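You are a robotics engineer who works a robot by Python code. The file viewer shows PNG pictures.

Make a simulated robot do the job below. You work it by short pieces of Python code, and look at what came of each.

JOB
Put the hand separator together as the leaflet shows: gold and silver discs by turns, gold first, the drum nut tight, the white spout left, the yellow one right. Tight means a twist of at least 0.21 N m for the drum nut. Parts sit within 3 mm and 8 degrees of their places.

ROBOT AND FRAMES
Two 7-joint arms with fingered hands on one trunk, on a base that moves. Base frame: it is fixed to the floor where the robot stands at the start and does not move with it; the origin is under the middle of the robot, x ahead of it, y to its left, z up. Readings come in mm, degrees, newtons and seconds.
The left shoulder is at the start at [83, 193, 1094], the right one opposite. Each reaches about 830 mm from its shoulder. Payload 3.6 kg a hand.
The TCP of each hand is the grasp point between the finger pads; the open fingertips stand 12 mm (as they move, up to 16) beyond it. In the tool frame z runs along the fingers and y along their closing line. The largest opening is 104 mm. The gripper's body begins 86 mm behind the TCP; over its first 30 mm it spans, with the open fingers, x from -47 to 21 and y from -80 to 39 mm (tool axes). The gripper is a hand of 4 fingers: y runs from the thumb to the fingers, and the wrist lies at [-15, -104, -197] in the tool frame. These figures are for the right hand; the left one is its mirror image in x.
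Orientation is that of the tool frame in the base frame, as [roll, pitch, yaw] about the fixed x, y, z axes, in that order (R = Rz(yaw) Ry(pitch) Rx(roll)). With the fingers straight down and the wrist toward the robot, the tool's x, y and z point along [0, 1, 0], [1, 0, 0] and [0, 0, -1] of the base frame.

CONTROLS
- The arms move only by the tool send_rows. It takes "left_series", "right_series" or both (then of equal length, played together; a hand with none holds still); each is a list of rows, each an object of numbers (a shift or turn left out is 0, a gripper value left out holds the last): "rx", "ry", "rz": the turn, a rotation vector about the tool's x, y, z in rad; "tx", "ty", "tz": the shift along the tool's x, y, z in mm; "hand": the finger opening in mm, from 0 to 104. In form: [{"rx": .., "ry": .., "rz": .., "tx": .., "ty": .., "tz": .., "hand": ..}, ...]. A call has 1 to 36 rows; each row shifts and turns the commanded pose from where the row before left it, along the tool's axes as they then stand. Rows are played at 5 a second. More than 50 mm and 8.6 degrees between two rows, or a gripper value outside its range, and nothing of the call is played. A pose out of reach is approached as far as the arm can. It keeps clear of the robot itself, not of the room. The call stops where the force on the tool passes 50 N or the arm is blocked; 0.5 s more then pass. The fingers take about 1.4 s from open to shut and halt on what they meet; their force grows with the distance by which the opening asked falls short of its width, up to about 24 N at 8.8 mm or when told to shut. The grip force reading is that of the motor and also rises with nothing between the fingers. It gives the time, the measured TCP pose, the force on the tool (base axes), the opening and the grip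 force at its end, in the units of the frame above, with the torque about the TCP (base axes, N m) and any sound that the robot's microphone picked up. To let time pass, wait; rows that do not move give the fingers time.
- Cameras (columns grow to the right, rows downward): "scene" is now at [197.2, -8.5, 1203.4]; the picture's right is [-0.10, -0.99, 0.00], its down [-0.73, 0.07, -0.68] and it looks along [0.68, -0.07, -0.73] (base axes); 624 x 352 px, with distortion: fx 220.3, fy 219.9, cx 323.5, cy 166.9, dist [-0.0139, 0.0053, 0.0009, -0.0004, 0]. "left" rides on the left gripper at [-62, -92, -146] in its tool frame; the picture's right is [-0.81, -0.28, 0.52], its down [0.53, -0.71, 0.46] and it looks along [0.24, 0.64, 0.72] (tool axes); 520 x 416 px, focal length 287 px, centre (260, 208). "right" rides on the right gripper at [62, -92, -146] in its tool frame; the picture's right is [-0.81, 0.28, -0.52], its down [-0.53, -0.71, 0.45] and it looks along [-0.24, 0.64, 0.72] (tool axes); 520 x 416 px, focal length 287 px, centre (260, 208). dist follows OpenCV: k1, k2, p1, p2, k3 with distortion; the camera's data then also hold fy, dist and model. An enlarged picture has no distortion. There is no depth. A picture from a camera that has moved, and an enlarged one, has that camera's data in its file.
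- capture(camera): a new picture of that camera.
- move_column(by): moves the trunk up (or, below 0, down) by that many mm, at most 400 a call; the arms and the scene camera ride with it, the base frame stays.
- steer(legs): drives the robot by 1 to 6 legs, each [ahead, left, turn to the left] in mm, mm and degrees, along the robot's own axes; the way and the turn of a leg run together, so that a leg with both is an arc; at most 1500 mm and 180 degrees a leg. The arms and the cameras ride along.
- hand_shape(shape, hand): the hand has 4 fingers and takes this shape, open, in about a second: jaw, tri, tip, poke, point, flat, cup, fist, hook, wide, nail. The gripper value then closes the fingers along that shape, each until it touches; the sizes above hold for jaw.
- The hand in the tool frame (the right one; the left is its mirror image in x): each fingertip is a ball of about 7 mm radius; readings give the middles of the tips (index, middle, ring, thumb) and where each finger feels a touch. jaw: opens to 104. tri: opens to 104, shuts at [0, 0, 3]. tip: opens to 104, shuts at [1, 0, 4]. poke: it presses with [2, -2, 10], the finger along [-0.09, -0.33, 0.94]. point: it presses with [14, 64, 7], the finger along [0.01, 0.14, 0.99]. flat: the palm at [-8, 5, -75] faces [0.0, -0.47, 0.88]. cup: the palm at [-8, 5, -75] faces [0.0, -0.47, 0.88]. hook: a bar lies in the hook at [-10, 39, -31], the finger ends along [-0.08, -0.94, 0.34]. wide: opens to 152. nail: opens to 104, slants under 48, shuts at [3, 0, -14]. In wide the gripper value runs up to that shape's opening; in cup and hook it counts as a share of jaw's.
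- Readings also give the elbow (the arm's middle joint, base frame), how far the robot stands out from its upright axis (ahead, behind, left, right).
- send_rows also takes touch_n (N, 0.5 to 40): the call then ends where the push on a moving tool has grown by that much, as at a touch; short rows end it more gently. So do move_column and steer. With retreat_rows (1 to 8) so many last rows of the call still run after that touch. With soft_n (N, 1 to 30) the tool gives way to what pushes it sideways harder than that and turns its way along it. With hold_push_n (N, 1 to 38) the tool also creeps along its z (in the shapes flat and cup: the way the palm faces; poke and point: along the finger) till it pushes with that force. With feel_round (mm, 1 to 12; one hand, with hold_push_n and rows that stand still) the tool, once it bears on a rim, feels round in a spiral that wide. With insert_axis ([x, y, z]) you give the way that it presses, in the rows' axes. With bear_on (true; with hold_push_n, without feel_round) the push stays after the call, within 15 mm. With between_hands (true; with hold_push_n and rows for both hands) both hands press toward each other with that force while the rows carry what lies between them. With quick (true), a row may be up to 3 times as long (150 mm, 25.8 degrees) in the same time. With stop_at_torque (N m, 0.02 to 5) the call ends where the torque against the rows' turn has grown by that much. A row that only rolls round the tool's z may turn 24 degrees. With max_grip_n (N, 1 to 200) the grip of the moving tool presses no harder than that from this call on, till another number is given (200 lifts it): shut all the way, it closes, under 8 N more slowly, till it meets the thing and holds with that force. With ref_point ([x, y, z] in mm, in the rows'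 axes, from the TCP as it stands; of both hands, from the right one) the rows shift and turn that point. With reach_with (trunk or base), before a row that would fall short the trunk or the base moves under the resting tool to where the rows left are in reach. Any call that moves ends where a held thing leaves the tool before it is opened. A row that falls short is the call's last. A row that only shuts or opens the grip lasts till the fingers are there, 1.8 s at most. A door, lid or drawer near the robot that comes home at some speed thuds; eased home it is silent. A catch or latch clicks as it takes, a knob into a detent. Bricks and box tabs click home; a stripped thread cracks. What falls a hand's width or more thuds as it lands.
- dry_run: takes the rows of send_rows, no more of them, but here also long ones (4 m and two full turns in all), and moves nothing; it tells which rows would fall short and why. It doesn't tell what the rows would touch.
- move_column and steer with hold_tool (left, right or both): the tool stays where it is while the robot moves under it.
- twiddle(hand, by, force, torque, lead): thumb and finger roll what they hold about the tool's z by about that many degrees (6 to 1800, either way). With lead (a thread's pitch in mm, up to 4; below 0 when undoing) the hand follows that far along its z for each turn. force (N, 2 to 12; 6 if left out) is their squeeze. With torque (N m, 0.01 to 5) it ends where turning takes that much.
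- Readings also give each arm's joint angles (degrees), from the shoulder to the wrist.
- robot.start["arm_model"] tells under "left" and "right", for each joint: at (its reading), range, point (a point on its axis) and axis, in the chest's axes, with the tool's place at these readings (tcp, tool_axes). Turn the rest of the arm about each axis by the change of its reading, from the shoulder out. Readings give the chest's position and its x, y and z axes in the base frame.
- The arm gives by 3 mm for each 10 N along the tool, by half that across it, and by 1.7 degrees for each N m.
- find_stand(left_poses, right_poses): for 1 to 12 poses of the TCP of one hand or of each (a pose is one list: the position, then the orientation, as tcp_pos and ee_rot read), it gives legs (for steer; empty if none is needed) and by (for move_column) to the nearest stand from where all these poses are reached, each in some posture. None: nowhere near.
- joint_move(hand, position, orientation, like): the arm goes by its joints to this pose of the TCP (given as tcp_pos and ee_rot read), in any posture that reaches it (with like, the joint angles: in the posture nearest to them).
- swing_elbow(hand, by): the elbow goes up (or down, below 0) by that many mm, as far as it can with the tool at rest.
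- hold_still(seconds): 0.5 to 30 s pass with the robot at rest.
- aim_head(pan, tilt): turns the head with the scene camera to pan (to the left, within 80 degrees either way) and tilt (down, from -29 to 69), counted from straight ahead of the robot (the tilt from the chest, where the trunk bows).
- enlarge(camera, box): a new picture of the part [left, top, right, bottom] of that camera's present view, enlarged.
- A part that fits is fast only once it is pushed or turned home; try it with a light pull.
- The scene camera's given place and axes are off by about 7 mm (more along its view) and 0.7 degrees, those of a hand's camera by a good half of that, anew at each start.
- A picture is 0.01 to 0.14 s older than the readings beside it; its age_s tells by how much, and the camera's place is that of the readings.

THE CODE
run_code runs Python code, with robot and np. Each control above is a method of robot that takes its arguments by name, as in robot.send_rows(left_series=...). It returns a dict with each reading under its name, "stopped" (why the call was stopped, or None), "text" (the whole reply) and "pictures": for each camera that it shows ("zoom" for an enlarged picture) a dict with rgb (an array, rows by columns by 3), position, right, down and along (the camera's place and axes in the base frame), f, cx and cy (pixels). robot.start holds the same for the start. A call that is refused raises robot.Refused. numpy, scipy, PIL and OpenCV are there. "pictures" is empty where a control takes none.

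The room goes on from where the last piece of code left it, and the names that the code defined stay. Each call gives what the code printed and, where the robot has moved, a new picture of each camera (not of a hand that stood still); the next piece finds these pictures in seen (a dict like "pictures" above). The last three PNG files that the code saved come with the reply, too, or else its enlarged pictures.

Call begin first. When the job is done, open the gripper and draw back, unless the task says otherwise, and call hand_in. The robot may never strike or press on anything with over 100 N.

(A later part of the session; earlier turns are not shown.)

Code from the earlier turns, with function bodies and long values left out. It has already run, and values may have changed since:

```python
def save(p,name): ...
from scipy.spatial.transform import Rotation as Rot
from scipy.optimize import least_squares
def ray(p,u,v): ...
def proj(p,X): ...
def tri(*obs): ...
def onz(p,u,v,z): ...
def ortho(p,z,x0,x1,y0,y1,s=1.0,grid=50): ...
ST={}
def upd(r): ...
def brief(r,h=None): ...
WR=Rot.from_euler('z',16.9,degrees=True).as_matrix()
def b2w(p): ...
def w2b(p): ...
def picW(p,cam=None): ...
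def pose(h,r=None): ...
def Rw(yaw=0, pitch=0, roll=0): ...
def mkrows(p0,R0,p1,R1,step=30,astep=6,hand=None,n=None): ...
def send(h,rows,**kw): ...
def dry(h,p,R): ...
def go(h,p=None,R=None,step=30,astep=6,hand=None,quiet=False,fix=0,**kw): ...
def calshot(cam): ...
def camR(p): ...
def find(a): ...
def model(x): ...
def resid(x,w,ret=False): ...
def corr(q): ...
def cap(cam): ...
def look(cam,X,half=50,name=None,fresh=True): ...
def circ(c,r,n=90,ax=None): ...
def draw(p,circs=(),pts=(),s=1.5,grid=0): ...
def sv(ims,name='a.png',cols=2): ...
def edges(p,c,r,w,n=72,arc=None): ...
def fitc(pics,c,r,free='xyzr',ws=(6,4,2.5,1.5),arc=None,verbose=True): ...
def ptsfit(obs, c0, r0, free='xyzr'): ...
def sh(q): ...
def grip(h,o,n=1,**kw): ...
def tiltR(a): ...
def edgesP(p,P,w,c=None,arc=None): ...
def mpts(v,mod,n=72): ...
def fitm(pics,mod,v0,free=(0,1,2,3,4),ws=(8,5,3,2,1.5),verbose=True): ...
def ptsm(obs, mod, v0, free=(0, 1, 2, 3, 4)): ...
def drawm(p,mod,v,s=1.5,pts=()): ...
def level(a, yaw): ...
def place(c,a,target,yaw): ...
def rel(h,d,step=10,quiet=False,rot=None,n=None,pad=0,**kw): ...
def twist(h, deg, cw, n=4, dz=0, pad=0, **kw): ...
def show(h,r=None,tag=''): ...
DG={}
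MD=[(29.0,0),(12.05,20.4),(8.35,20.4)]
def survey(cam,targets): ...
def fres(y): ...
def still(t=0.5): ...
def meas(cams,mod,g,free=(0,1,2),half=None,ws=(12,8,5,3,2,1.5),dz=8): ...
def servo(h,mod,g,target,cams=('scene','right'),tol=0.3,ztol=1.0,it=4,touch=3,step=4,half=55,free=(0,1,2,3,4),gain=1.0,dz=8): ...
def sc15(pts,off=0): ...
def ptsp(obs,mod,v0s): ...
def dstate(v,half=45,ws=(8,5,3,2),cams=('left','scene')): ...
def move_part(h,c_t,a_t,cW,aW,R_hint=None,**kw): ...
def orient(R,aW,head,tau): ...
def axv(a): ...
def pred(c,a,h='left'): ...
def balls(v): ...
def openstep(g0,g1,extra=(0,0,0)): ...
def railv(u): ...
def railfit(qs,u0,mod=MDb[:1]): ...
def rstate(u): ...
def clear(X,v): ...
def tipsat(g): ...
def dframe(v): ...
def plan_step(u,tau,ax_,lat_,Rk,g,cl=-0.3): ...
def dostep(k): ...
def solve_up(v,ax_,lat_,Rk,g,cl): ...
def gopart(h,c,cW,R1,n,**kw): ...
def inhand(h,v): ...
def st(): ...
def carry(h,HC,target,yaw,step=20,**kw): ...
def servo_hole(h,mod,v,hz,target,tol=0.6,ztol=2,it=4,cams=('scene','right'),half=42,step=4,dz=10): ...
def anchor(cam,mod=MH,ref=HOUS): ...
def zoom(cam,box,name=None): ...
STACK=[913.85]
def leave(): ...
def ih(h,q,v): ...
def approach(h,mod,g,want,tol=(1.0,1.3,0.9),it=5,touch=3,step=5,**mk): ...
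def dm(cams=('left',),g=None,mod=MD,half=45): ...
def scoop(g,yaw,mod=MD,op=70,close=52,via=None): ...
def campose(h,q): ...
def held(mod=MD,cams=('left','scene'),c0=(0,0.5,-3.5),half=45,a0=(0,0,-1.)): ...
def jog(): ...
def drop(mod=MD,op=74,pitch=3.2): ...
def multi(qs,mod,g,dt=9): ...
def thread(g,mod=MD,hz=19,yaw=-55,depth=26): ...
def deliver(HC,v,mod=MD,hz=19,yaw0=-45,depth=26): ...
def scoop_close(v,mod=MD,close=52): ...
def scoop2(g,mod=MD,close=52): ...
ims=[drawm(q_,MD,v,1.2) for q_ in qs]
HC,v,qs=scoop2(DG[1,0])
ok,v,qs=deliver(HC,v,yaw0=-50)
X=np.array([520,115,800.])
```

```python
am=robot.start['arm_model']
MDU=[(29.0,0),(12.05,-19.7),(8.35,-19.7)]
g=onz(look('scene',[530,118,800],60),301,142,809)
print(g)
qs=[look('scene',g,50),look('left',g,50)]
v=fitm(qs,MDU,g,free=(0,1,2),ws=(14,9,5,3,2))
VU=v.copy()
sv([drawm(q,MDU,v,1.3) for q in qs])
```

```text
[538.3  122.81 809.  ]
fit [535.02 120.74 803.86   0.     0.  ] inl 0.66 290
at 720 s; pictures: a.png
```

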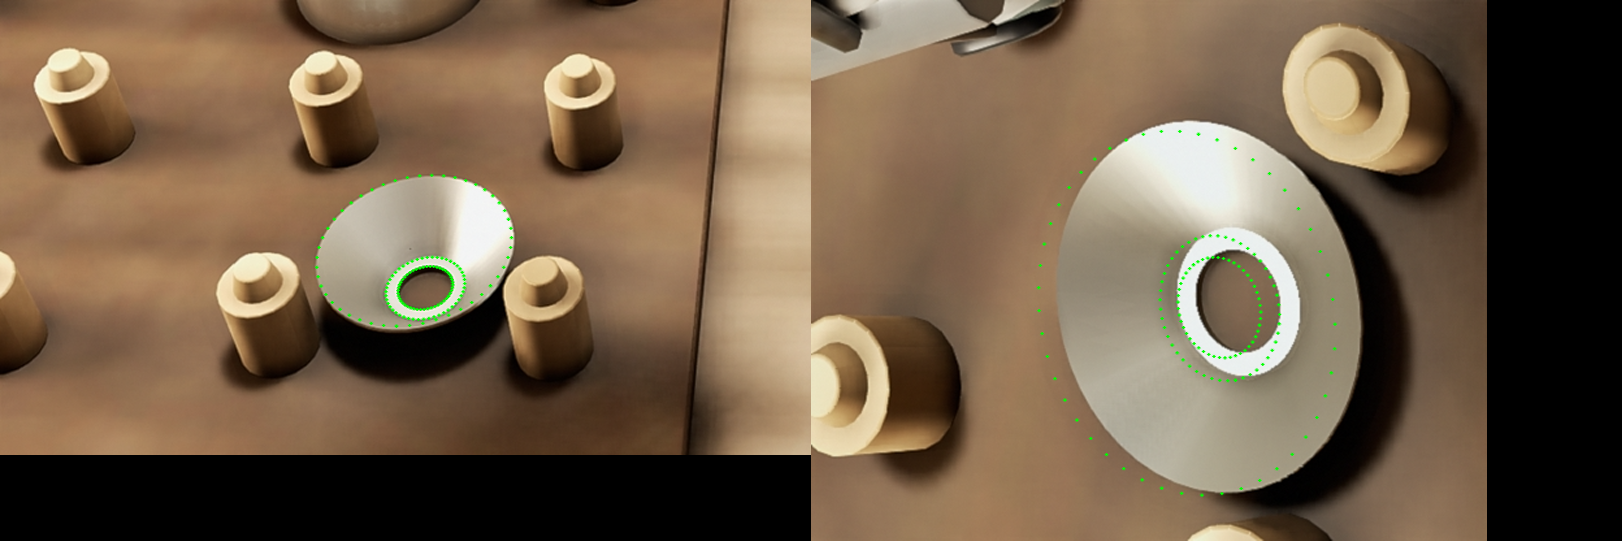

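```python
for q in qs: print(fitm([q],MDU,[531,120,808.8],free=(0,1),ws=(14,9,5,3,2)))
VU=fitm(qs,MDU,[531,120,808.8],free=(0,1,2),ws=(9,5,3,2))
def FK(h,q,full=False):
    m=am[h]; R=np.eye(3); t=np.zeros(3); pts=[]
    for i in range(7):
        a=np.array(m['axis'][i]); a=a/np.linalg.norm(a); p=np.array(m['point'][i]); pts.append(R@p+t)
        Ri=Rot.from_rotvec(a*np.radians(q[i]-m['at'][i])).as_matrix(); t=R@(p-Ri@p)+t; R=R@Ri
    C=np.array(ST['chest axes']).T; c=np.array(ST['chest position'])
    P=b2w(C@(R@np.array(m['tcp'])+t)+c); RR=WR.T@C@R@np.array(m['tool_axes']).T
    if full: return P,RR,[b2w(C@p+c) for p in pts]
    return P,RR
for h in('left','right'):
    P,R,pts=FK(h,ST[h+'_joint angles'],True); print(P,pose(h)[0],np.abs(R-pose(h)[1]).max(),np.round(pts))
def IK(h,p,R,q0=None,marg=4):
    rg=np.array(am[h]['range']); q0=np.clip(np.array(ST[h+'_joint angles'] if q0 is None else q0,float),rg[:,0]+marg+.1,rg[:,1]-marg-.1)
    def f(q):
        P,Q=FK(h,q); U,_,Vt=np.linalg.svd(Q.T@R)
        return np.r_[P-p,200*Rot.from_matrix(U@Vt).as_rotvec(),0.01*(q-q0)]
    o=least_squares(f,q0,bounds=(rg[:,0]+marg,rg[:,1]-marg),max_nfev=60)
    return o.x,np.linalg.norm(o.fun[:6])
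def pinchR(a,e,phi=0,out=True):
    a=np.array(a,float);a/=np.linalg.norm(a);e=np.array(e,float);e-=a*(e@a);e/=np.linalg.norm(e)
    n=0.768*e+0.640*a; g=-0.640*e+0.768*a; t=np.cross(a,e)
    z=np.cos(np.radians(phi))*g+np.sin(np.radians(phi))*t; y=-n if out else n
    z/=np.linalg.norm(z); y=y-z*(y@z); y/=np.linalg.norm(y)
    return np.stack([np.cross(y,z),y,z],1)
E=lambda d:np.array([np.cos(np.radians(d)),np.sin(np.radians(d)),0])
rng=np.random.default_rng(0)
for h,azs,c in(('right',(-60,-90,-120,-150,180),[470,20,1080]),('left',(60,90,120,150,180),[480,90,1020])):
  for out in(True,False):
    for az in azs:
        R=pinchR([0,0,1],E(az),0,out); p=np.array(c)+25*E(az); best=None
        rg=np.array(am[h]['range'])
        for k in range(4):
            q,er=IK(h,p,R,None if k==0 else rng.uniform(rg[:,0],rg[:,1]))
            if best is None or er<best[1]: best=(q,er)
            if er<1: break
        print(h,out,az,best[0].round(),round(best[1],1),FK(h,best[0],True)[2][3].round())
```

```text
fit [531.23 119.2  808.8    0.     0.  ] inl 0.75 214
[531.23 119.2  808.8    0.     0.  ]
fit [529.94 117.76 808.8    0.     0.  ] inl 0.72 216
[529.94 117.76 808.8    0.     0.  ]
fit [528.85 117.44 811.99   0.     0.  ] inl 0.51 431
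[ 499.93   41.49 1039.82] [ 498.31   39.86 1039.9 ] 0.0017161808346765567 [[  85.  123. 1099.]
 [  85.  191. 1099.]
 [ 149.  255. 1123.]
 [ 316.  385. 1184.]
 [ 374.  311. 1207.]
 [ 443.  131. 1237.]
 [ 465.  106. 1193.]]
[ 501.39 -320.56 1054.69] [ 501.   -321.42 1055.5 ] 0.0014011916932152313 [[  85. -127. 1100.]
 [  85. -195. 1100.]
 [ 107. -286. 1099.]
 [ 185. -491. 1113.]
 [ 266. -470. 1161.]
 [ 408. -370. 1252.]
 [ 439. -359. 1208.]]
right True -60 [ 97.  35. -68.  79.  -9.  80. -90.] 0.0 [ 334. -351.  992.]
right True -90 [  86.   52.  -63.  112.   -5.   37. -100.] 0.0 [ 261. -426.  983.]
right True -120 [ 67.  53. -53. 136. -24.  -9. -97.] 0.0 [ 218. -429.  939.]
right True -150 [  47.   22.  -49.  140.  -37.  -40. -130.] 20.1 [ 177. -291.  816.]
right True 180 [   8.  -19.  -32.  132. -160.    1.  -56.] 63.0 [-12. -78. 825.]
right False -60 [  82.   14.  -70.   72. -132.  -94. -112.] 0.0 [ 326. -246.  906.]
right False -90 [  76.   19.  -66.   83. -135.  -89. -145.] 0.0 [ 301. -273.  887.]
right False -120 [  60.   15.  -48.   92. -150.  -77. -168.] 0.0 [ 244. -254.  836.]
right False -150 [  53.    9.  -36.   93. -160.  -73. -168.] 76.1 [ 216. -226.  817.]
right False 180 [ 45.  -2. -37.  97.   8.  70. -39.] 0.0 [ 174. -167.  801.]
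left True 60 [  84.   37.  -48.   66.  160. -102.   93.] 0.0 [301. 361. 949.]
left True 90 [ 59.  53. -33.  99. 160. -63.  88.] 0.0 [196. 429. 930.]
left True 120 [ 32.  56. -17. 126. 160. -22.  76.] 0.0 [111. 444. 917.]
left True 150 [ 127.   53. -143.  140.  -66.  -79.  -53.] 8.4 [ 286.  431. 1092.]
left True 180 [ 13.  -5. -27. 140. 125.  24.  32.] 1.5 [  4. 148. 800.]
left False 60 [ 83.  26. -79.  66.  57. 110.  77.] 0.0 [315. 301. 917.]
left False 90 [ 80.  33. -79.  76.  56. 108.  43.] 0.0 [294. 335. 916.]
left False 120 [ 69.  35. -67.  86.  48. 101.  12.] 0.0 [255. 347. 888.]
left False 150 [ 67.  36. -70.  93.  47. 100. -24.] 0.0 [247. 350. 884.]
left False 180 [  84.   34.  -95.   95. -124. -111.  111.] 0.0 [297. 342. 926.]
at 720 s; pictures: none, as the robot has not moved
```

```python
VU=np.array([530.3,118.1,808.8,0,0])
go('left',[560,270,1000],Rw(-90),step=30)
for yaw in(0,10,20):
    R=Rw(yaw,30); e=E(180+yaw); p=VU[:3]+25.2*e-[0,0,4.6]
    q,er=IK('right',p,R,[90,40,-60,90,-90,70,-130]); print(yaw,q.round(),round(er,1),np.round(FK('right',q,True)[2][3:]))
print(dry('right',[430,-100,1080],Rw(15,15)))
print(dry('right',[480,110,900],Rw(10,30)))
```

```text
l p[559.1 268.8 999.6] ypr[-90.    0.3   0. ] F[ 0.3  0.2 -0.4] T[-0.04  0.05  0.01] gap 71.9 gf 0.0  
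0 [ 119.   -7. -121.  103. -160.   97.  -54.] 0.0 [[ 389. -136. 1069.]
 [ 384.  -54. 1018.]
 [ 316.  103.  923.]
 [ 367.  103.  901.]]
10 [ 130.   -8. -132.  109. -160.   86.  -45.] 0.0 [[ 389. -133. 1121.]
 [ 386.  -62. 1056.]
 [ 322.   66.  923.]
 [ 372.   75.  901.]]
20 [ 142.  -15. -143.  112. -160.   74.  -32.] 9.2 [[ 372. -100. 1178.]
 [ 377.  -46. 1099.]
 [ 332.   42.  929.]
 [ 380.   57.  907.]]
every row is in reach
right fingertips at the last pose, as now bent (base frame): [[659.0, -165.0, 1092.0], [669.0, -179.0, 1091.0], [677.0, -194.0, 1095.0], [566.0, -230.0, 1062.0]]
every row is in reach
right fingertips at the last pose, as now bent (base frame): [[645.0, 44.0, 926.0], [654.0, 30.0, 926.0], [660.0, 14.0, 929.0], [557.0, -7.0, 869.0]]
at 722 s; pictures: scene, left
```

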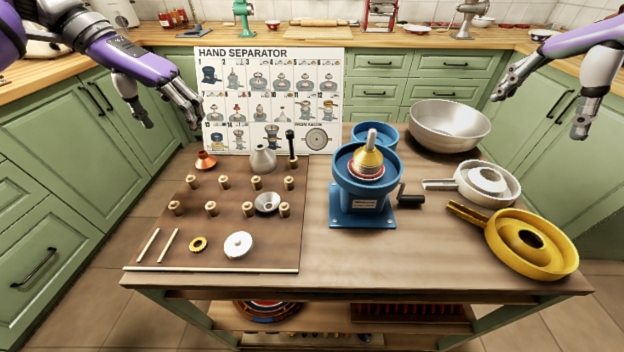

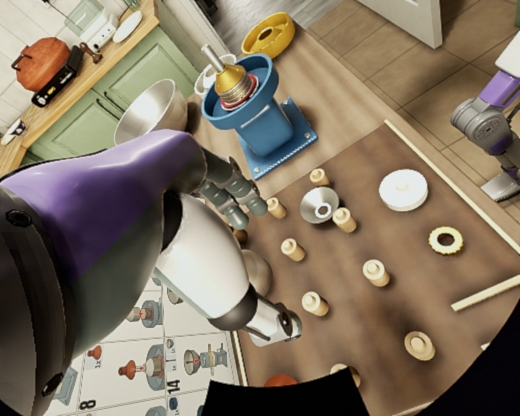

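```python
upd(robot.hand_shape(shape='tri',hand='right'))
go('right',[440,-200,1090],Rw(10,10),step=30,hand=20)
go('right',[440,20,1060],Rw(5,25),step=30)
go('right',[470,115,900],Rw(5,32),step=20)
print(ST['right_joint angles'],b2w(ST['right_elbow']),ST['right_fingertips'])
```

```text
r p[ 438.9 -199.9 1089.3] ypr[ 9.9 10.3 -0. ] F[ 0.4  0.2 -0.4] T[ 0.01 -0.06 -0.01] gap 22.7 gf 4.8  
r p[ 440.8   20.3 1060. ] ypr[ 4.8 24.8  0.2] F[ 0.2 -0.4 -0.2] T[ 0.   -0.03  0.02] gap 19.7 gf 0.1  
r p[471.2 113.3 900.6] ypr[ 5.  32.  -0.4] F[-0.7  0.  -0.2] T[ 0.01 -0.02 -0.03] gap 19.7 gf 0.1  
[133.1, -2.7, -111.9, 120.6, -151.5, 103.9, -57.0] [ 393.22 -155.   1130.1 ] [[9.1, 16.5, 4.1], [-9.3, 17.6, 4.2], [-25.6, -6.6, -55.3], [-0.6, -18.1, 3.0]]
at 729 s; pictures: scene, right
```

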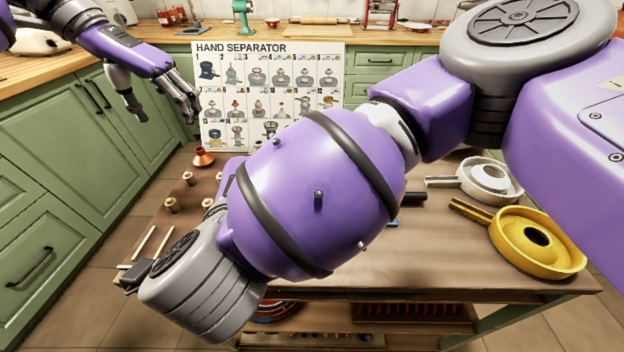

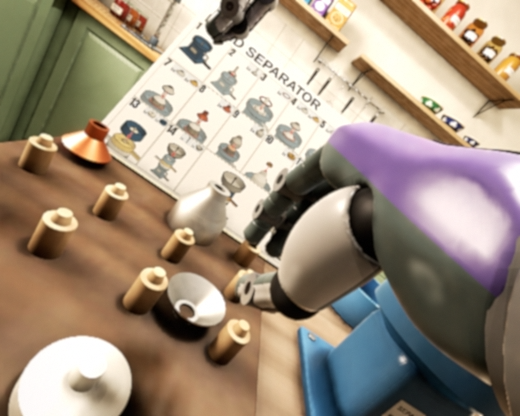

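```python
RP=Rw(5,32); eP=E(185)
PW=VU[:3]+25.2*eP-[0,0,4.6]      # point on the wall
TP=PW+RP@np.array([0,1.5,-3.5])
print(PW,TP,dry('right',TP,RP))
go('right',TP-RP[:,2]*28,RP,step=8,hand=14,touch_n=3); still()
def tips(h,q=None):
    p,R=campose(h,q) if q is not None else pose(h)
    return np.array([p+R@np.array(t) for t in ST[h+'_fingertips']])
qr=look('right',VU[:3],55); ql=look('left',VU[:3]+[-20,0,10],65)
v=fitm([qr],MDU,VU,free=(0,1),ws=(12,8,5,3,2)); print(campose('right',qr)[0],pose('right')[0])
T=tips('right',qr)
sv([drawm(qr,MDU,v,1.7,T),drawm(ql,MDU,VU,1.7,T)]); print(ST['right_joint angles'])
```

```text
[505.2 115.9 804.2] [504.62 115.85 807.96] every row is in reach
right fingertips at the last pose, as now bent (base frame): [[632.0, 43.0, 813.0], [639.0, 27.0, 813.0], [598.0, -8.0, 850.0], [608.0, 24.0, 795.0]]
r p[489.6 114.3 831. ] ypr[ 5.2 31.9  0.2] F[ 0.4  0.3 -0.6] T[ 0.02 -0.03  0.02] gap 12.4 gf 0.0  
fit [534.5  118.05 808.8    0.     0.  ] inl 0.44 135
[488.68 114.47 832.79] [489.61 114.1  831.1 ]
[121.1, -1.7, -117.4, 113.1, -164.5, 100.5, -58.7]
at 733 s; pictures: scene, right, a.png
```

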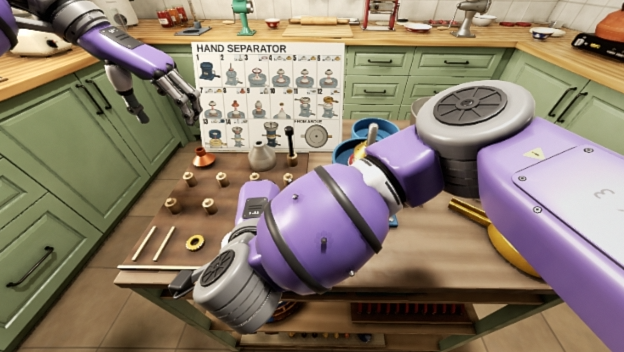

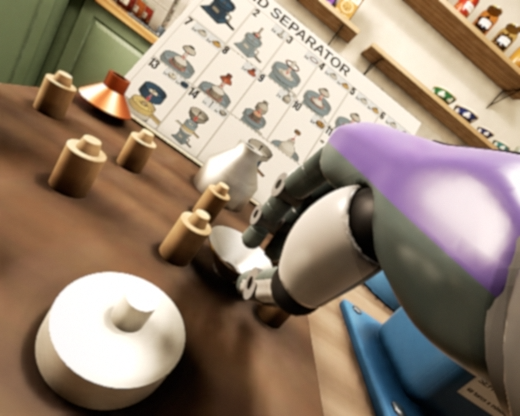

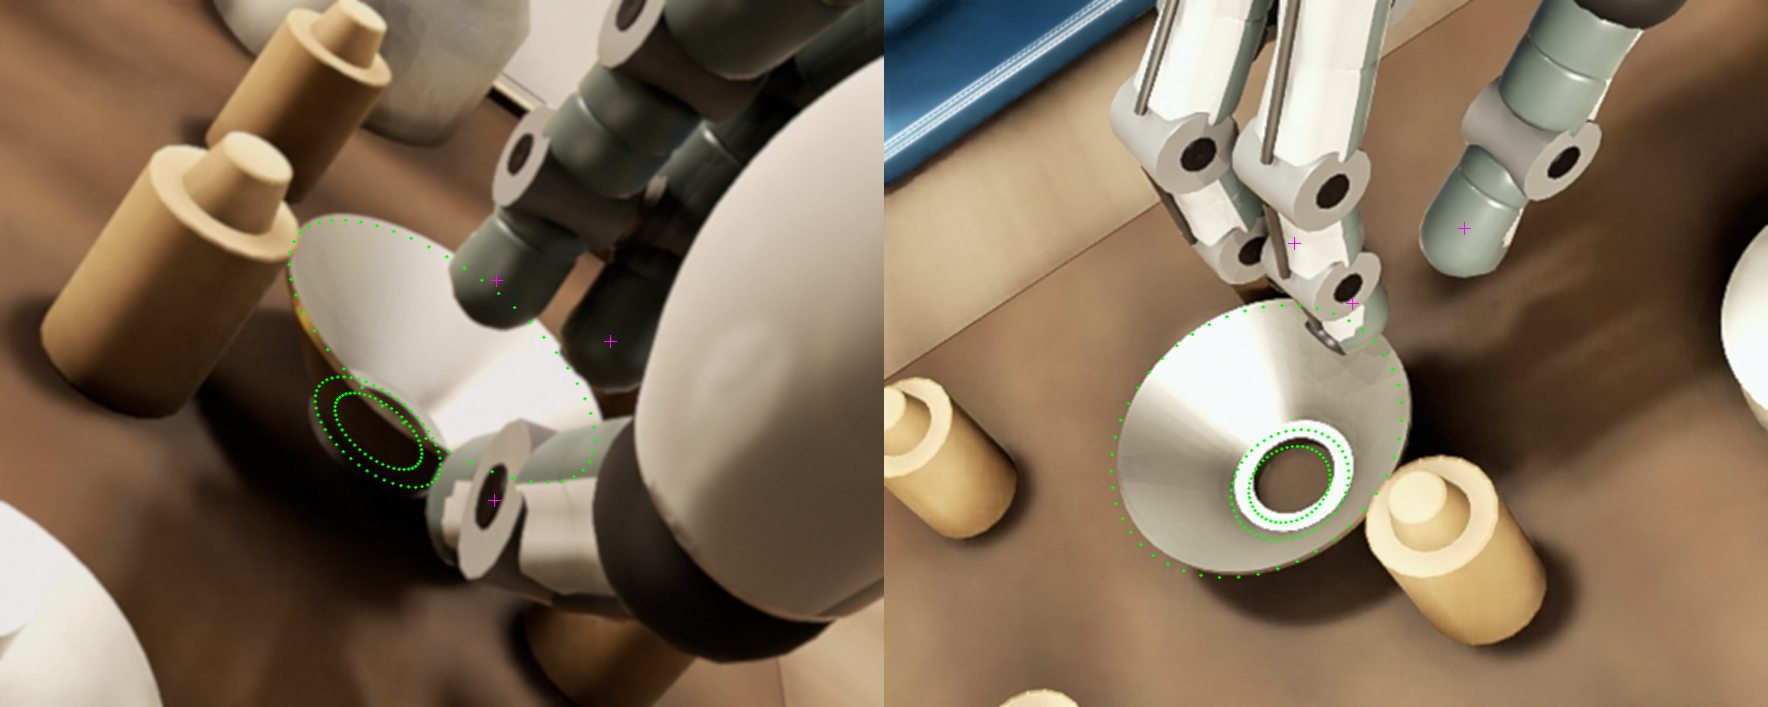

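```python
v=fitm([ql],MDU,VU,free=(0,1),ws=(12,8,5,3,2))
v=fitm([ql],MDU,v,free=(0,1,2),ws=(5,3,2,1.5))
v=fitm([ql,qr],MDU[:1],v,free=(0,1,2),ws=(8,5,3,2))
VU2=v.copy()
PW=VU2[:3]+25.2*eP-[0,0,4.6]; TP=PW+RP@np.array([0,1.0,-3.5])
pc=campose('right',qr)[0]; print(TP,RP.T@(TP-pc))
rel('right',TP-pc-RP[:,2]*10,step=4,touch_n=2,pad=3)
qr=look('right',VU[:3]+[-15,0,0],45); ql=look('left',VU[:3]+[-20,0,0],50)
T=tips('right',qr);pc=campose('right',qr)[0]; print(TP,RP.T@(TP-pc))
sv([drawm(qr,MDU,v,1.7,list(T)+[PW]),drawm(ql,MDU,v,1.7,list(T)+[PW])]); print(ST['right_joint angles'])
```

```text
fit [528.72 116.87 808.8    0.     0.  ] inl 0.71 206
fit [528.59 117.99 810.46   0.     0.  ] inl 0.74 205
fit [528.15 120.12 812.22   0.     0.  ] inl 0.59 123
[502.04 117.83 811.12] [ 2.19  0.05 25.59]
r p[496.9 117.8 818.6] ypr[ 5.2 31.9  0.2] Fm[ 0.1  0.3 -0. ] T[0.01 0.03 0.  ] gap 12.4 gf 0.0  
[502.04 117.83 811.12] [0.14 0.17 7.72]
[121.2, -2.9, -119.4, 110.3, -164.5, 98.2, -57.2]
at 734 s; pictures: scene, right, a.png
```

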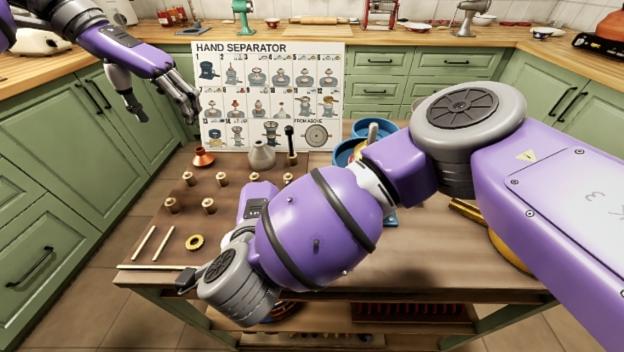

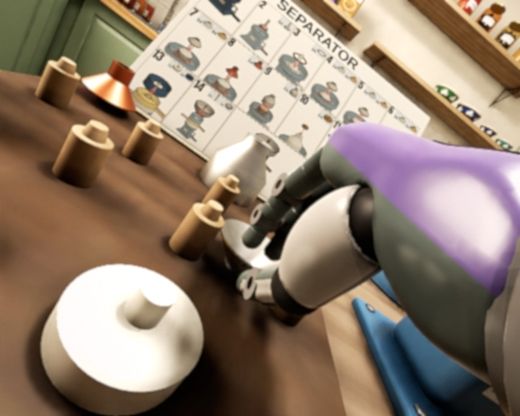

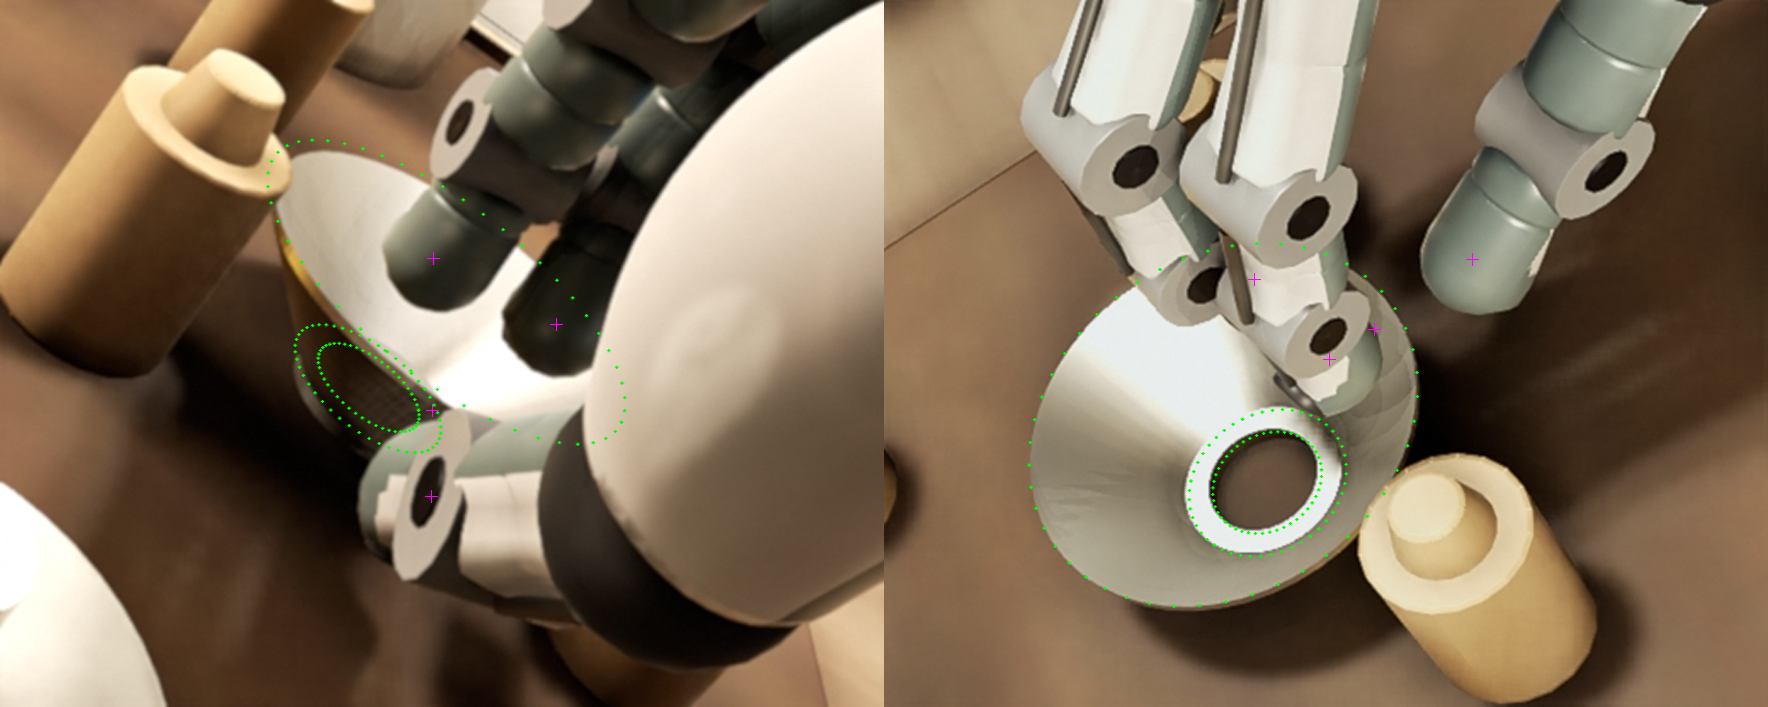

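```python
VU2=np.array([528.8,118,810,0,0.])
PW=VU2[:3]+25.0*eP-[0,0,4.8]; TP=PW+RP@np.array([0,1.0,-3.5])
rel('right',TP-pc,step=2,touch_n=2,pad=3)
qr0=look('right',VU[:3]+[-15,0,0],45); pc=campose('right',qr0)[0]; print(RP.T@(TP-pc))
grip('right',0,6,max_grip_n=5); show('right'); print(ST['right_fingertips'],ST.get('right_touch'))
rel('right',[0,0,12],step=2,pad=3)
qr=look('right',VU[:3]+[-15,0,10],45); ql=look('left',VU[:3]+[-20,0,10],50)
sv([qr0,qr,ql],cols=3)
```

```text
r p[500.4 117.2 808.2] ypr[ 5.2 31.9  0.2] Fm[-0.4  0.2  0. ] T[-0.02 -0.01 -0.02] gap 12.4 gf 0.0  
[-2.39  2.87  0.91]
r p[500.4 117.1 808.7] ypr[ 5.2 32.   0.2] Fm[ 0.2 -0.1  0.9] T[ 0.05 -0.05  0.01] gap 0.1 gf 4.8 xx-x 
[[9.6, 4.4, 4.8], [-7.9, 7.8, 4.5], [-24.5, -5.2, -63.2], [-0.2, -7.5, 2.7]] [[9.3, 1.0, 4.5], [-10.6, 2.9, 7.8], None, [0.2, -3.2, 2.3]]
r p[500.7 117.1 820.8] ypr[ 5.2 31.9  0.2] Fm[-0.1 -0.1 -0.1] T[ 0.02  0.03 -0.01] gap 0.1 gf 5.6 xx-x
at 740 s; pictures: scene, right, a.png
```

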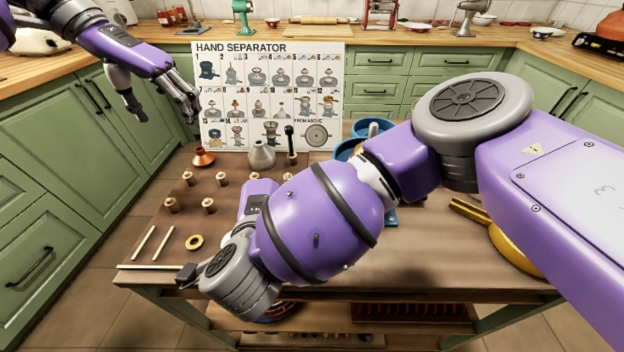

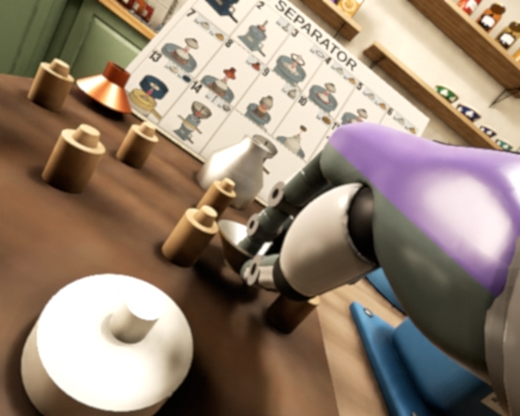

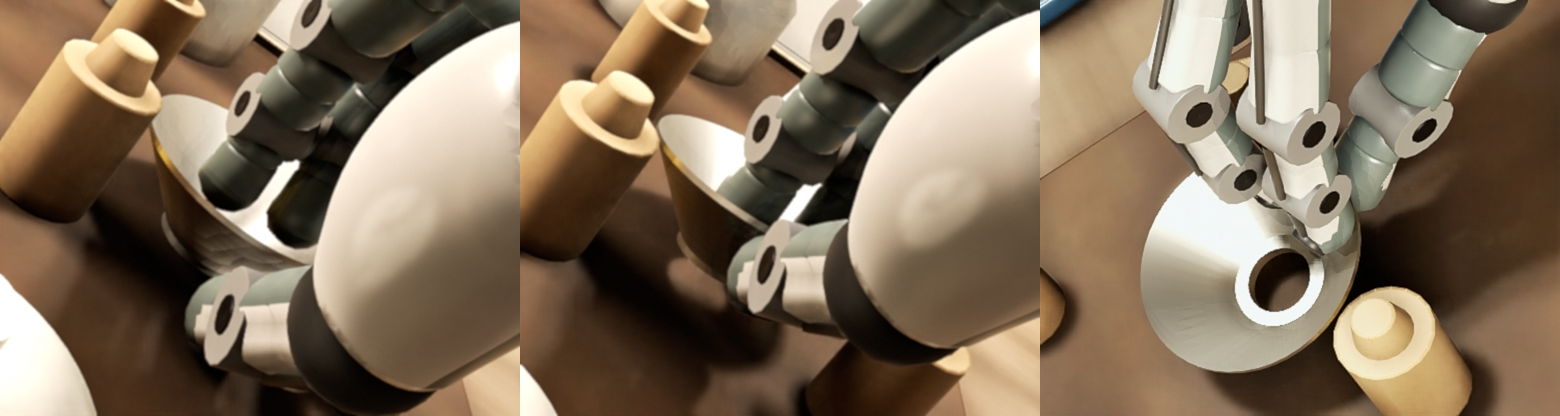

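```python
def discpose(h,cams,g,mod=MDU,half=48,ws=(9,6,4,2.5,1.5)):
    qs=[look(c_,g[:3],half) for c_ in cams]
    v=multi(qs,mod,g); return v,qs
v,qs=discpose('right',('left',),np.array([528,118,821.,0,0]))
p,R=campose('right',cap('right')); print(R.T@(v[:3]-p),R.T@tiltR(v[3:5])[:,2],ST['right_fingertips'],ST['right_touch'])
rel('right',[-5,0,35],step=5,pad=3)
r=upd(robot.hold_still(seconds=3)); print(ST['right_fingertips'],ST['right_touch'])
v2,qs2=discpose('right',('left',),v+[-5,0,35,0,0])
p,R=campose('right',cap('right')); print(R.T@(v2[:3]-p),R.T@tiltR(v2[3:5])[:,2])
sv([drawm(qs[0],MDU,v),drawm(qs2[0],MDU,v2)])
```

```text
multi [528.29 117.13 813.31  -6.66   8.37] q 0.86
[-2.33 19.85 20.55] [ 0.1   0.65 -0.75] [[9.6, 4.4, 4.8], [-9.3, 7.1, 3.3], [-24.5, -5.2, -63.2], [-0.2, -7.5, 2.7]] [[9.8, -0.5, 3.7], [-12.0, 2.9, 4.6], None, [0.4, -1.6, 2.7]]
r p[495.3 117.3 854.9] ypr[ 5.2 31.9  0.4] Fm[ 0.1 -0.2 -0.3] T[ 0.    0.   -0.01] gap 0.1 gf 4.7 xx-x 
[[9.6, 4.4, 4.8], [-9.3, 7.1, 3.3], [-24.5, -5.2, -63.2], [-1.7, -7.8, 2.7]] [[9.7, -0.1, 3.8], [-11.8, 3.7, 3.5], None, [0.3, -2.5, 2.4]]
multi [523.01 115.51 844.34  -8.18   7.59] q 0.74
[-4.84 17.28 24.34] [ 0.13  0.64 -0.76]
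at 746 s; pictures: scene, right, a.png
```

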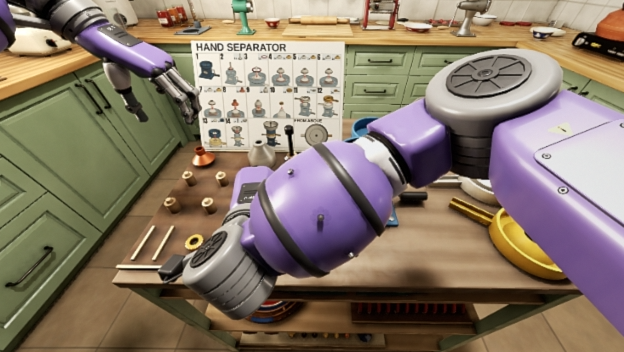

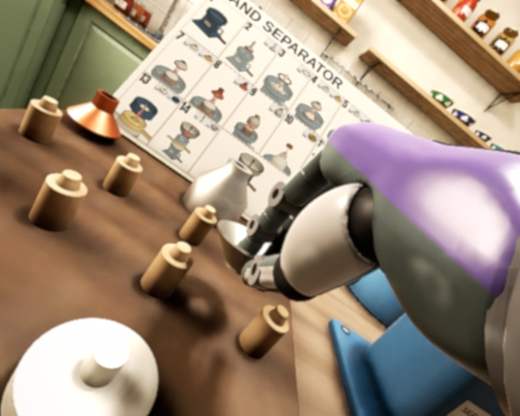

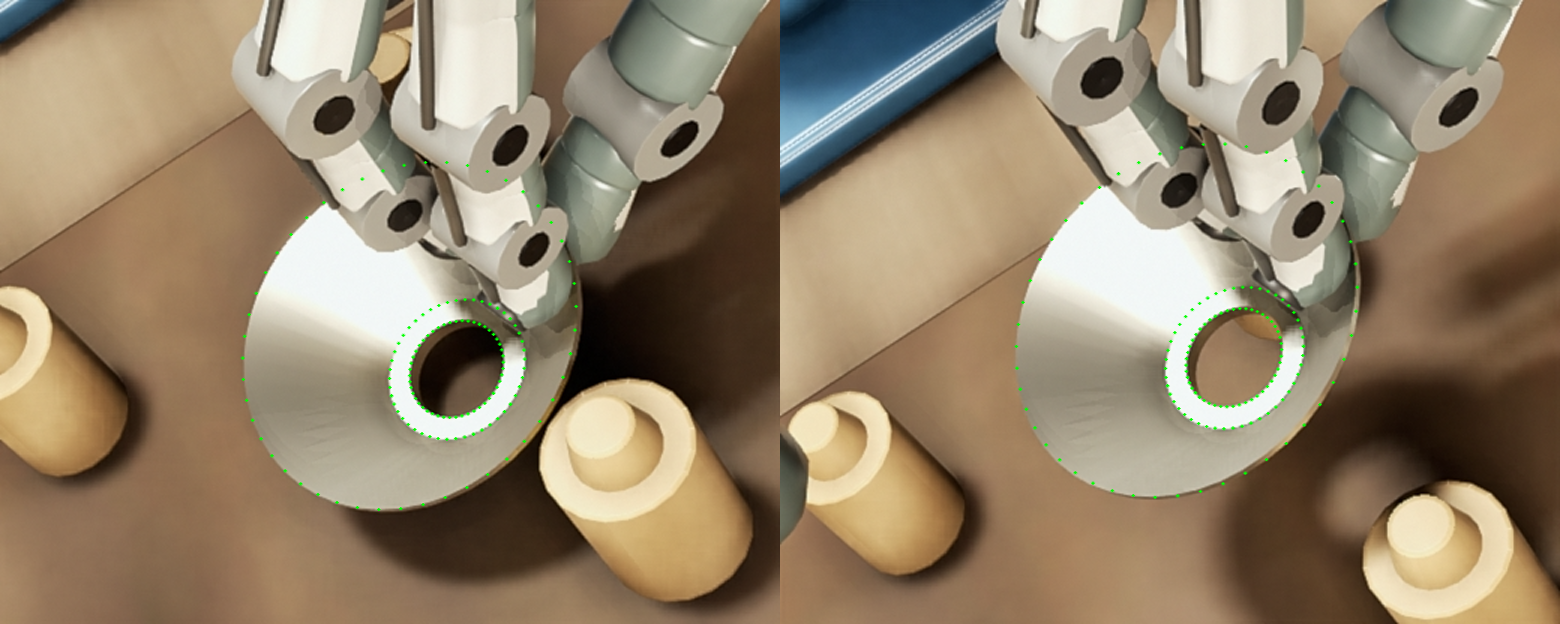

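```python
qr=look('right',v2[:3]+[-12,0,-5],32); ql=qs2[0]
T=tips('right',qr)
v3=fitm([ql,qr],MDU[:1],v2+[0,2,3,0,0],ws=(9,6,4,2.5,1.5))
p,R=campose('right',qr); print(R.T@(v3[:3]-p),R.T@tiltR(v3[3:5])[:,2])
sv([drawm(qr,MDU,v3,1.8,T),drawm(ql,MDU,v3,1.8,T)])
```

```text
fit [522.86 117.42 846.53  -6.25   5.74] inl 0.66 80
[-2.93 18.46 22.51] [ 0.1   0.62 -0.78]
at 746 s; pictures: a.png
```

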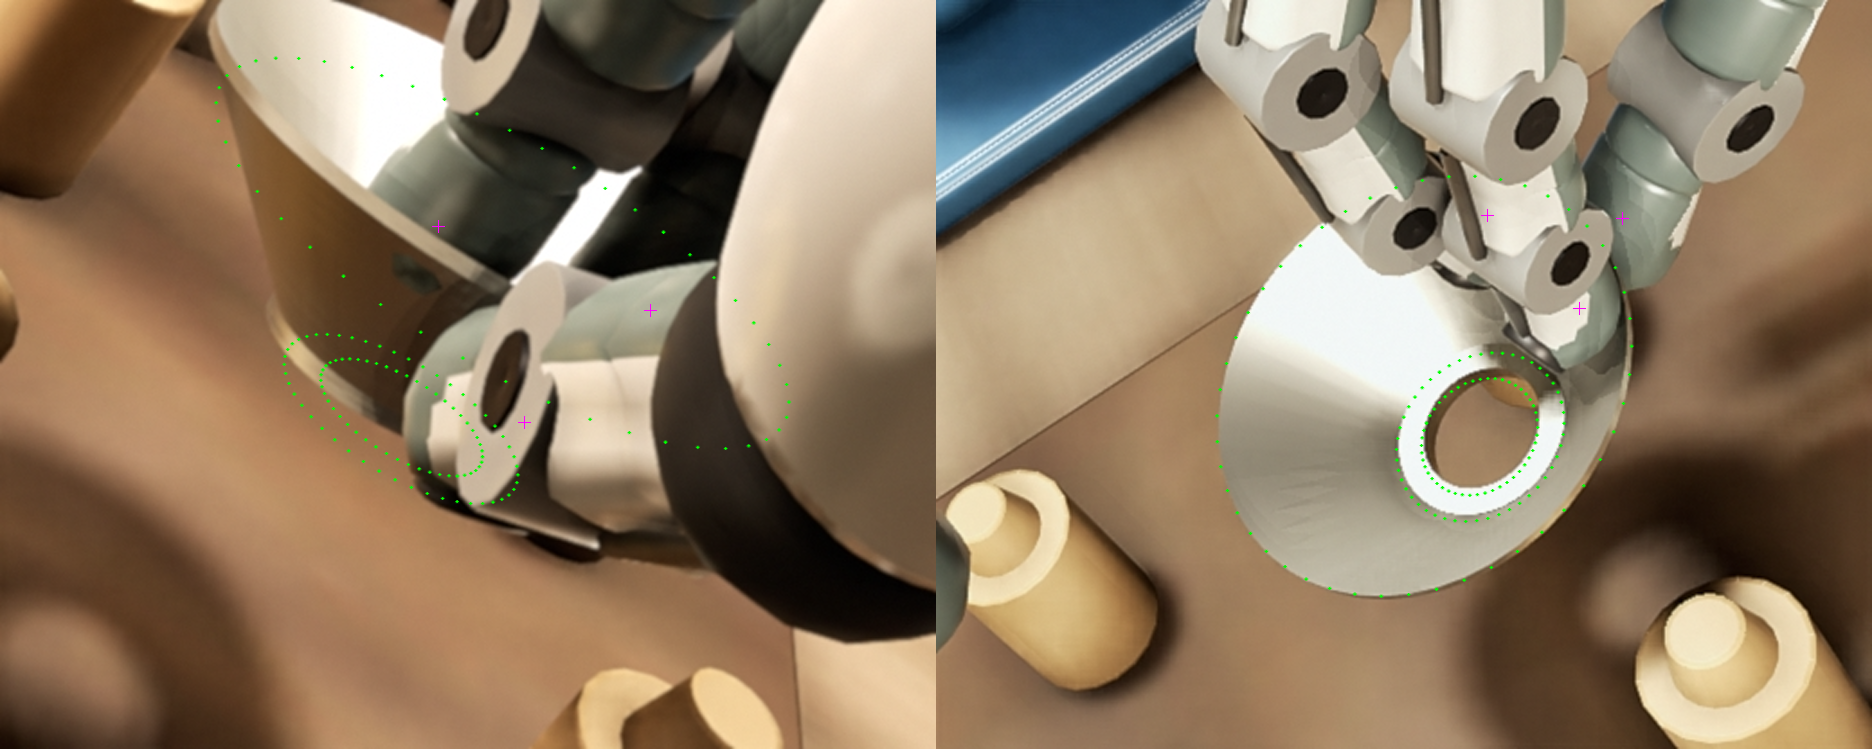

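```python
dv=ql['position']-v2[:3]; dv/=np.linalg.norm(dv)
best=None
for s in(6,8,10,12,14):
    v=fitm([ql,qr],MDU[:1],v2+np.r_[dv*s,0,0],ws=(9,6,4,2.5,1.5))
    if best is None or fitm.q>best[0]: best=(fitm.q,v)
v3=best[1]
p,R=campose('right',qr); cR=R.T@(v3[:3]-p); aR=-R.T@tiltR(v3[3:5])[:,2]; print(cR,aR)
sv([drawm(qr,MDU,v3,1.8,T),drawm(ql,MDU,v3,1.8,T)])
```

```text
fit [522.42 119.54 849.39  -6.34   7.44] inl 0.76 80
fit [521.99 121.69 852.07  -5.51   6.82] inl 0.73 90
fit [521.99 121.69 852.07  -5.52   6.82] inl 0.73 90
fit [522.05 121.81 852.73  -4.82   8.39] inl 0.81 81
fit [522.06 121.79 852.72  -4.8    8.39] inl 0.79 82
[ 1.55 21.4  17.05] [-0.07 -0.65  0.75]
at 746 s; pictures: a.png
```

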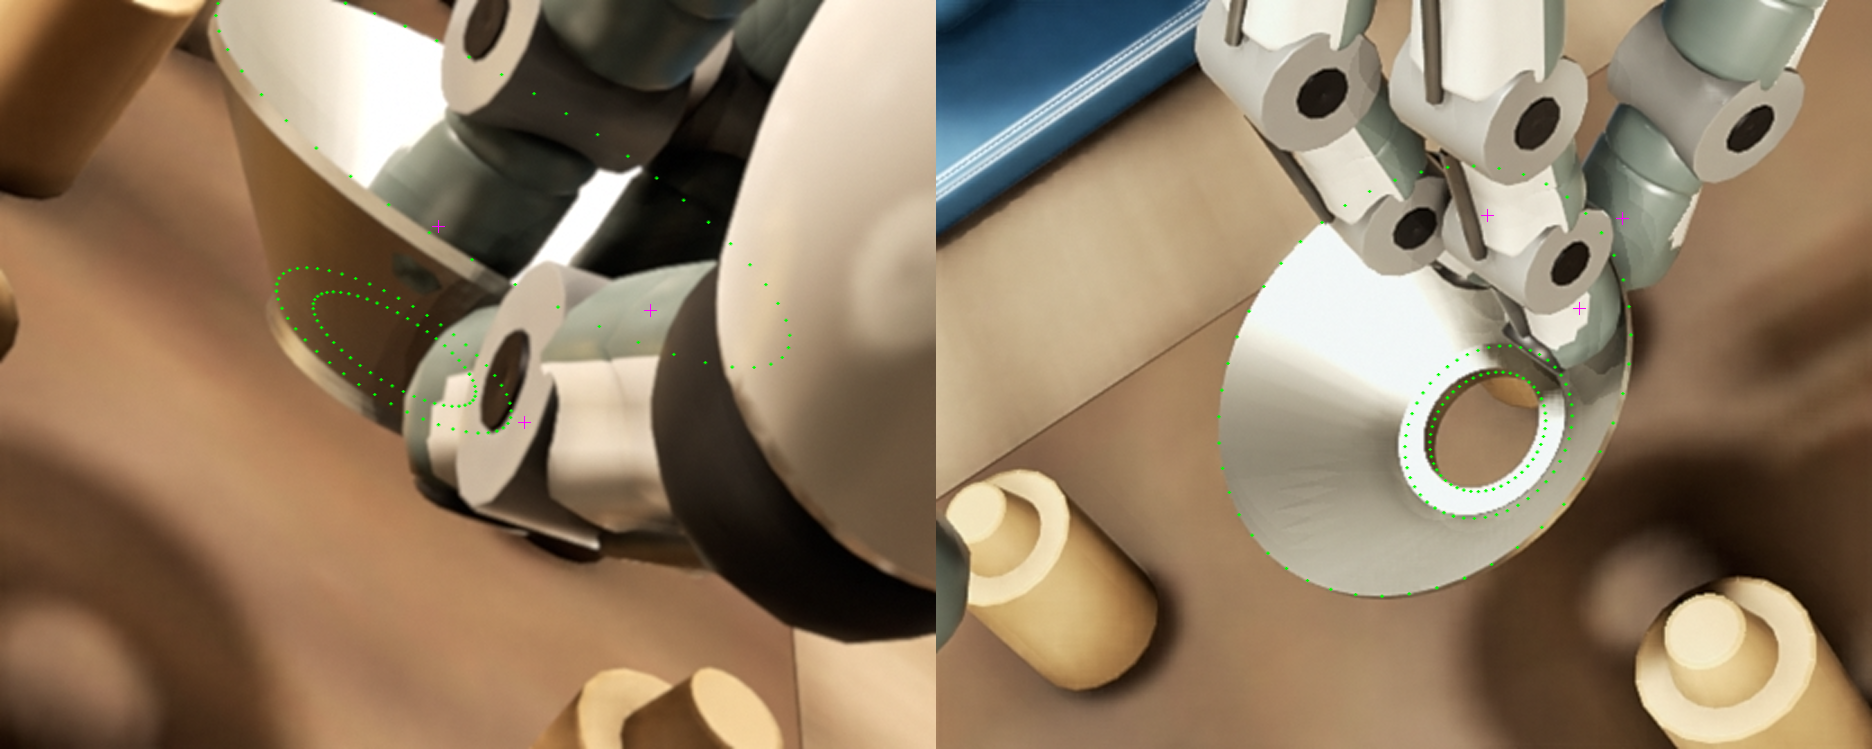

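```python
cR=np.array([1,21,18.]); aR=np.array([-0.07,-0.65,0.75]); aR/=np.linalg.norm(aR)
rel('right',[-15,0,60],step=10,quiet=True)
go('right',[470,40,1050],Rw(5,40),step=15)
def flipR(az):
    R=pinchR([0,0,1],E(az),0,True); a=R@aR; k=np.cross(a,[0,0,1.]); return Rot.from_rotvec(k).as_matrix()@R
HO=np.array([470,60,1040.]); RF=flipR(-110); pF=HO-RF@cR
q0=np.array(ST['right_joint angles']); q1,er=IK('right',pF,RF,[80,52,-60,120,-10,20,-100]); print(q0,q1.round(),er)
for s in np.linspace(0,1,9):
    P,R,pts=FK('right',q0+(q1-q0)*s,True); print(P.round(),(R@aR).round(2),pts[3].round(),pts[5].round())
print(np.degrees(Rot.from_matrix(pose('right')[1].T@RF).as_rotvec()))
print(dry('right',pF,RF))
```

```text
r p[ 469.4   40.1 1051. ] ypr[ 5.2 40.1 -0.3] F[ 0.4 -0.2  0.4] T[-0.   -0.01  0.  ] gap 0.7 gf 5.0 xx-x 
[ 151.6   13.9 -103.   137.1 -142.7  103.8  -61.6] [  69.   47.  -57.  127.  -14.    3. -105.] 0.0013681042595932386
[ 469.   41. 1052.] [-0.01 -0.08 -1.  ] [ 358. -243. 1243.] [ 264.    8. 1135.]
[420.  49. 964.] [-0.46 -0.1  -0.88] [ 375. -265. 1193.] [ 281.    2. 1132.]
[345.  66. 918.] [-0.8  -0.09 -0.59] [ 381. -286. 1141.] [ 300.   -9. 1123.]
[271.  88. 922.] [-0.98 -0.07 -0.21] [ 377. -308. 1090.] [ 320.  -24. 1109.]
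[229. 109. 968.] [-0.98 -0.05  0.18] [ 362. -329. 1042.] [ 340.  -44. 1088.]
[ 236.  119. 1029.] [-0.85 -0.03  0.52] [ 339. -349. 1000.] [ 356.  -67. 1062.]
[ 291.  112. 1076.] [-0.63 -0.02  0.78] [ 308. -369.  965.] [ 367.  -93. 1031.]
[ 375.   83. 1083.] [-0.34 -0.01  0.94] [ 272. -388.  938.] [ 372. -123.  996.]
[ 460.   34. 1040.] [-0.  0.  1.] [ 233. -406.  921.] [ 369. -154.  961.]
[ -95.   -111.34  -99.3 ]
right hand would fall short: row 7, 8, 9, 10, 11, 12, 13, 14, 15, 16, 17, 18, 19, 20, 21, 22, 23 (row 7: the arm would meet the robot's body; short by 1.0 mm and 8.0 degrees; another posture of the arm reaches the last pose; with reach_with the robot looks for a place from which the rows are in reach)
right fingertips at the last pose, as now bent (base frame): [[612.0, -55.0, 1038.0], [594.0, -53.0, 1038.0], [572.0, -105.0, 996.0], [603.0, -65.0, 1047.0]]
at 750 s; pictures: scene, right
```

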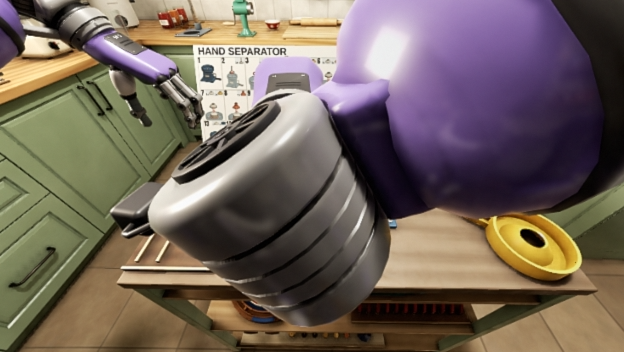

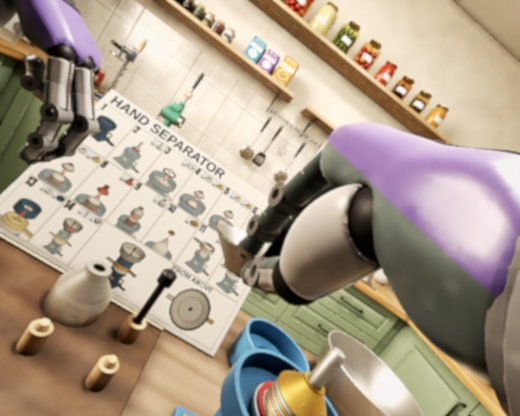

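```python
from scipy.spatial.transform import Slerp
def orth(R): U,_,Vt=np.linalg.svd(R); return U@Vt
def path_rows(h,poses,step=40,astep=8):
    p,R=pose(h); rows=[]
    for p1,R1 in poses:
        rows+=mkrows(p,R,p1,R1,step,astep); p,R=p1,R1
    return rows
p0,R0=pose('right'); q=q0.copy(); PS=[]
for s in np.linspace(0,1,13)[1:]:
    R=orth(FK('right',q0+(q1-q0)*s)[1]); P=p0+(pF-p0)*s+np.array([-20,0,-30])*np.sin(np.pi*s)
    q,er=IK('right',P,R,q+(q1-q0)/12); pts=FK('right',q,True)[2]; PS.append((P,R))
    print(P.round(),q.round(),round(er,1),pts[3].round(),pts[5].round())
rows=path_rows('right',PS,astep=8.4); print(len(rows))
print(robot.dry_run(right_series=rows)['text'])
```

```text
[ 463.   40. 1042.] [ 149.   21.  -94.  131. -125.   91.  -75.] 0.0 [ 355. -282. 1232.] [ 297.   -2. 1186.]
[ 458.   39. 1034.] [ 145.   26.  -87.  122. -108.   83.  -89.] 0.0 [ 355. -306. 1211.] [ 348.  -17. 1221.]
[ 453.   39. 1027.] [ 139.   28.  -83.  112.  -91.   79. -102.] 0.0 [ 360. -318. 1185.] [ 408.  -37. 1233.]
[ 449.   38. 1021.] [ 133.   29.  -81.  102.  -76.   78. -113.] 0.0 [ 365. -324. 1155.] [ 469.  -62. 1221.]
[ 446.   38. 1018.] [ 126.   30.  -79.   92.  -62.   78. -121.] 0.0 [ 368. -326. 1122.] [ 520.  -89. 1187.]
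[ 445.   37. 1016.] [ 119.   31.  -78.   86.  -50.   78. -125.] 0.0 [ 367. -330. 1087.] [ 555. -115. 1136.]
[ 444.   37. 1016.] [ 112.   32.  -77.   83.  -38.   75. -127.] 0.0 [ 359. -339. 1053.] [ 567. -139. 1078.]
[ 446.   36. 1018.] [ 104.   35.  -76.   86.  -27.   69. -127.] 0.0 [ 343. -354. 1020.] [ 556. -158. 1022.]
[ 448.   36. 1022.] [  97.   40.  -75.   92.  -17.   58. -126.] 0.0 [ 319. -373.  992.] [ 524. -170.  976.]
[ 451.   35. 1027.] [  89.   44.  -73.  103.   -6.   44. -127.] 0.0 [ 291. -393.  972.] [ 477. -173.  949.]
[ 455.   35. 1033.] [  82.   48.  -70.  115.    5.   25. -130.] 0.0 [ 263. -409.  956.] [ 422. -167.  943.]
[ 460.   34. 1040.] [  70.   47.  -59.  127.   16.    3. -135.] 0.0 [ 236. -409.  927.] [ 369. -154.  961.]
36
every row is in reach
right fingertips at the last pose, as now bent (base frame): [[612.0, -55.0, 1038.0], [594.0, -53.0, 1038.0], [572.0, -105.0, 996.0], [603.0, -65.0, 1047.0]]
at 750 s; pictures: scene
```

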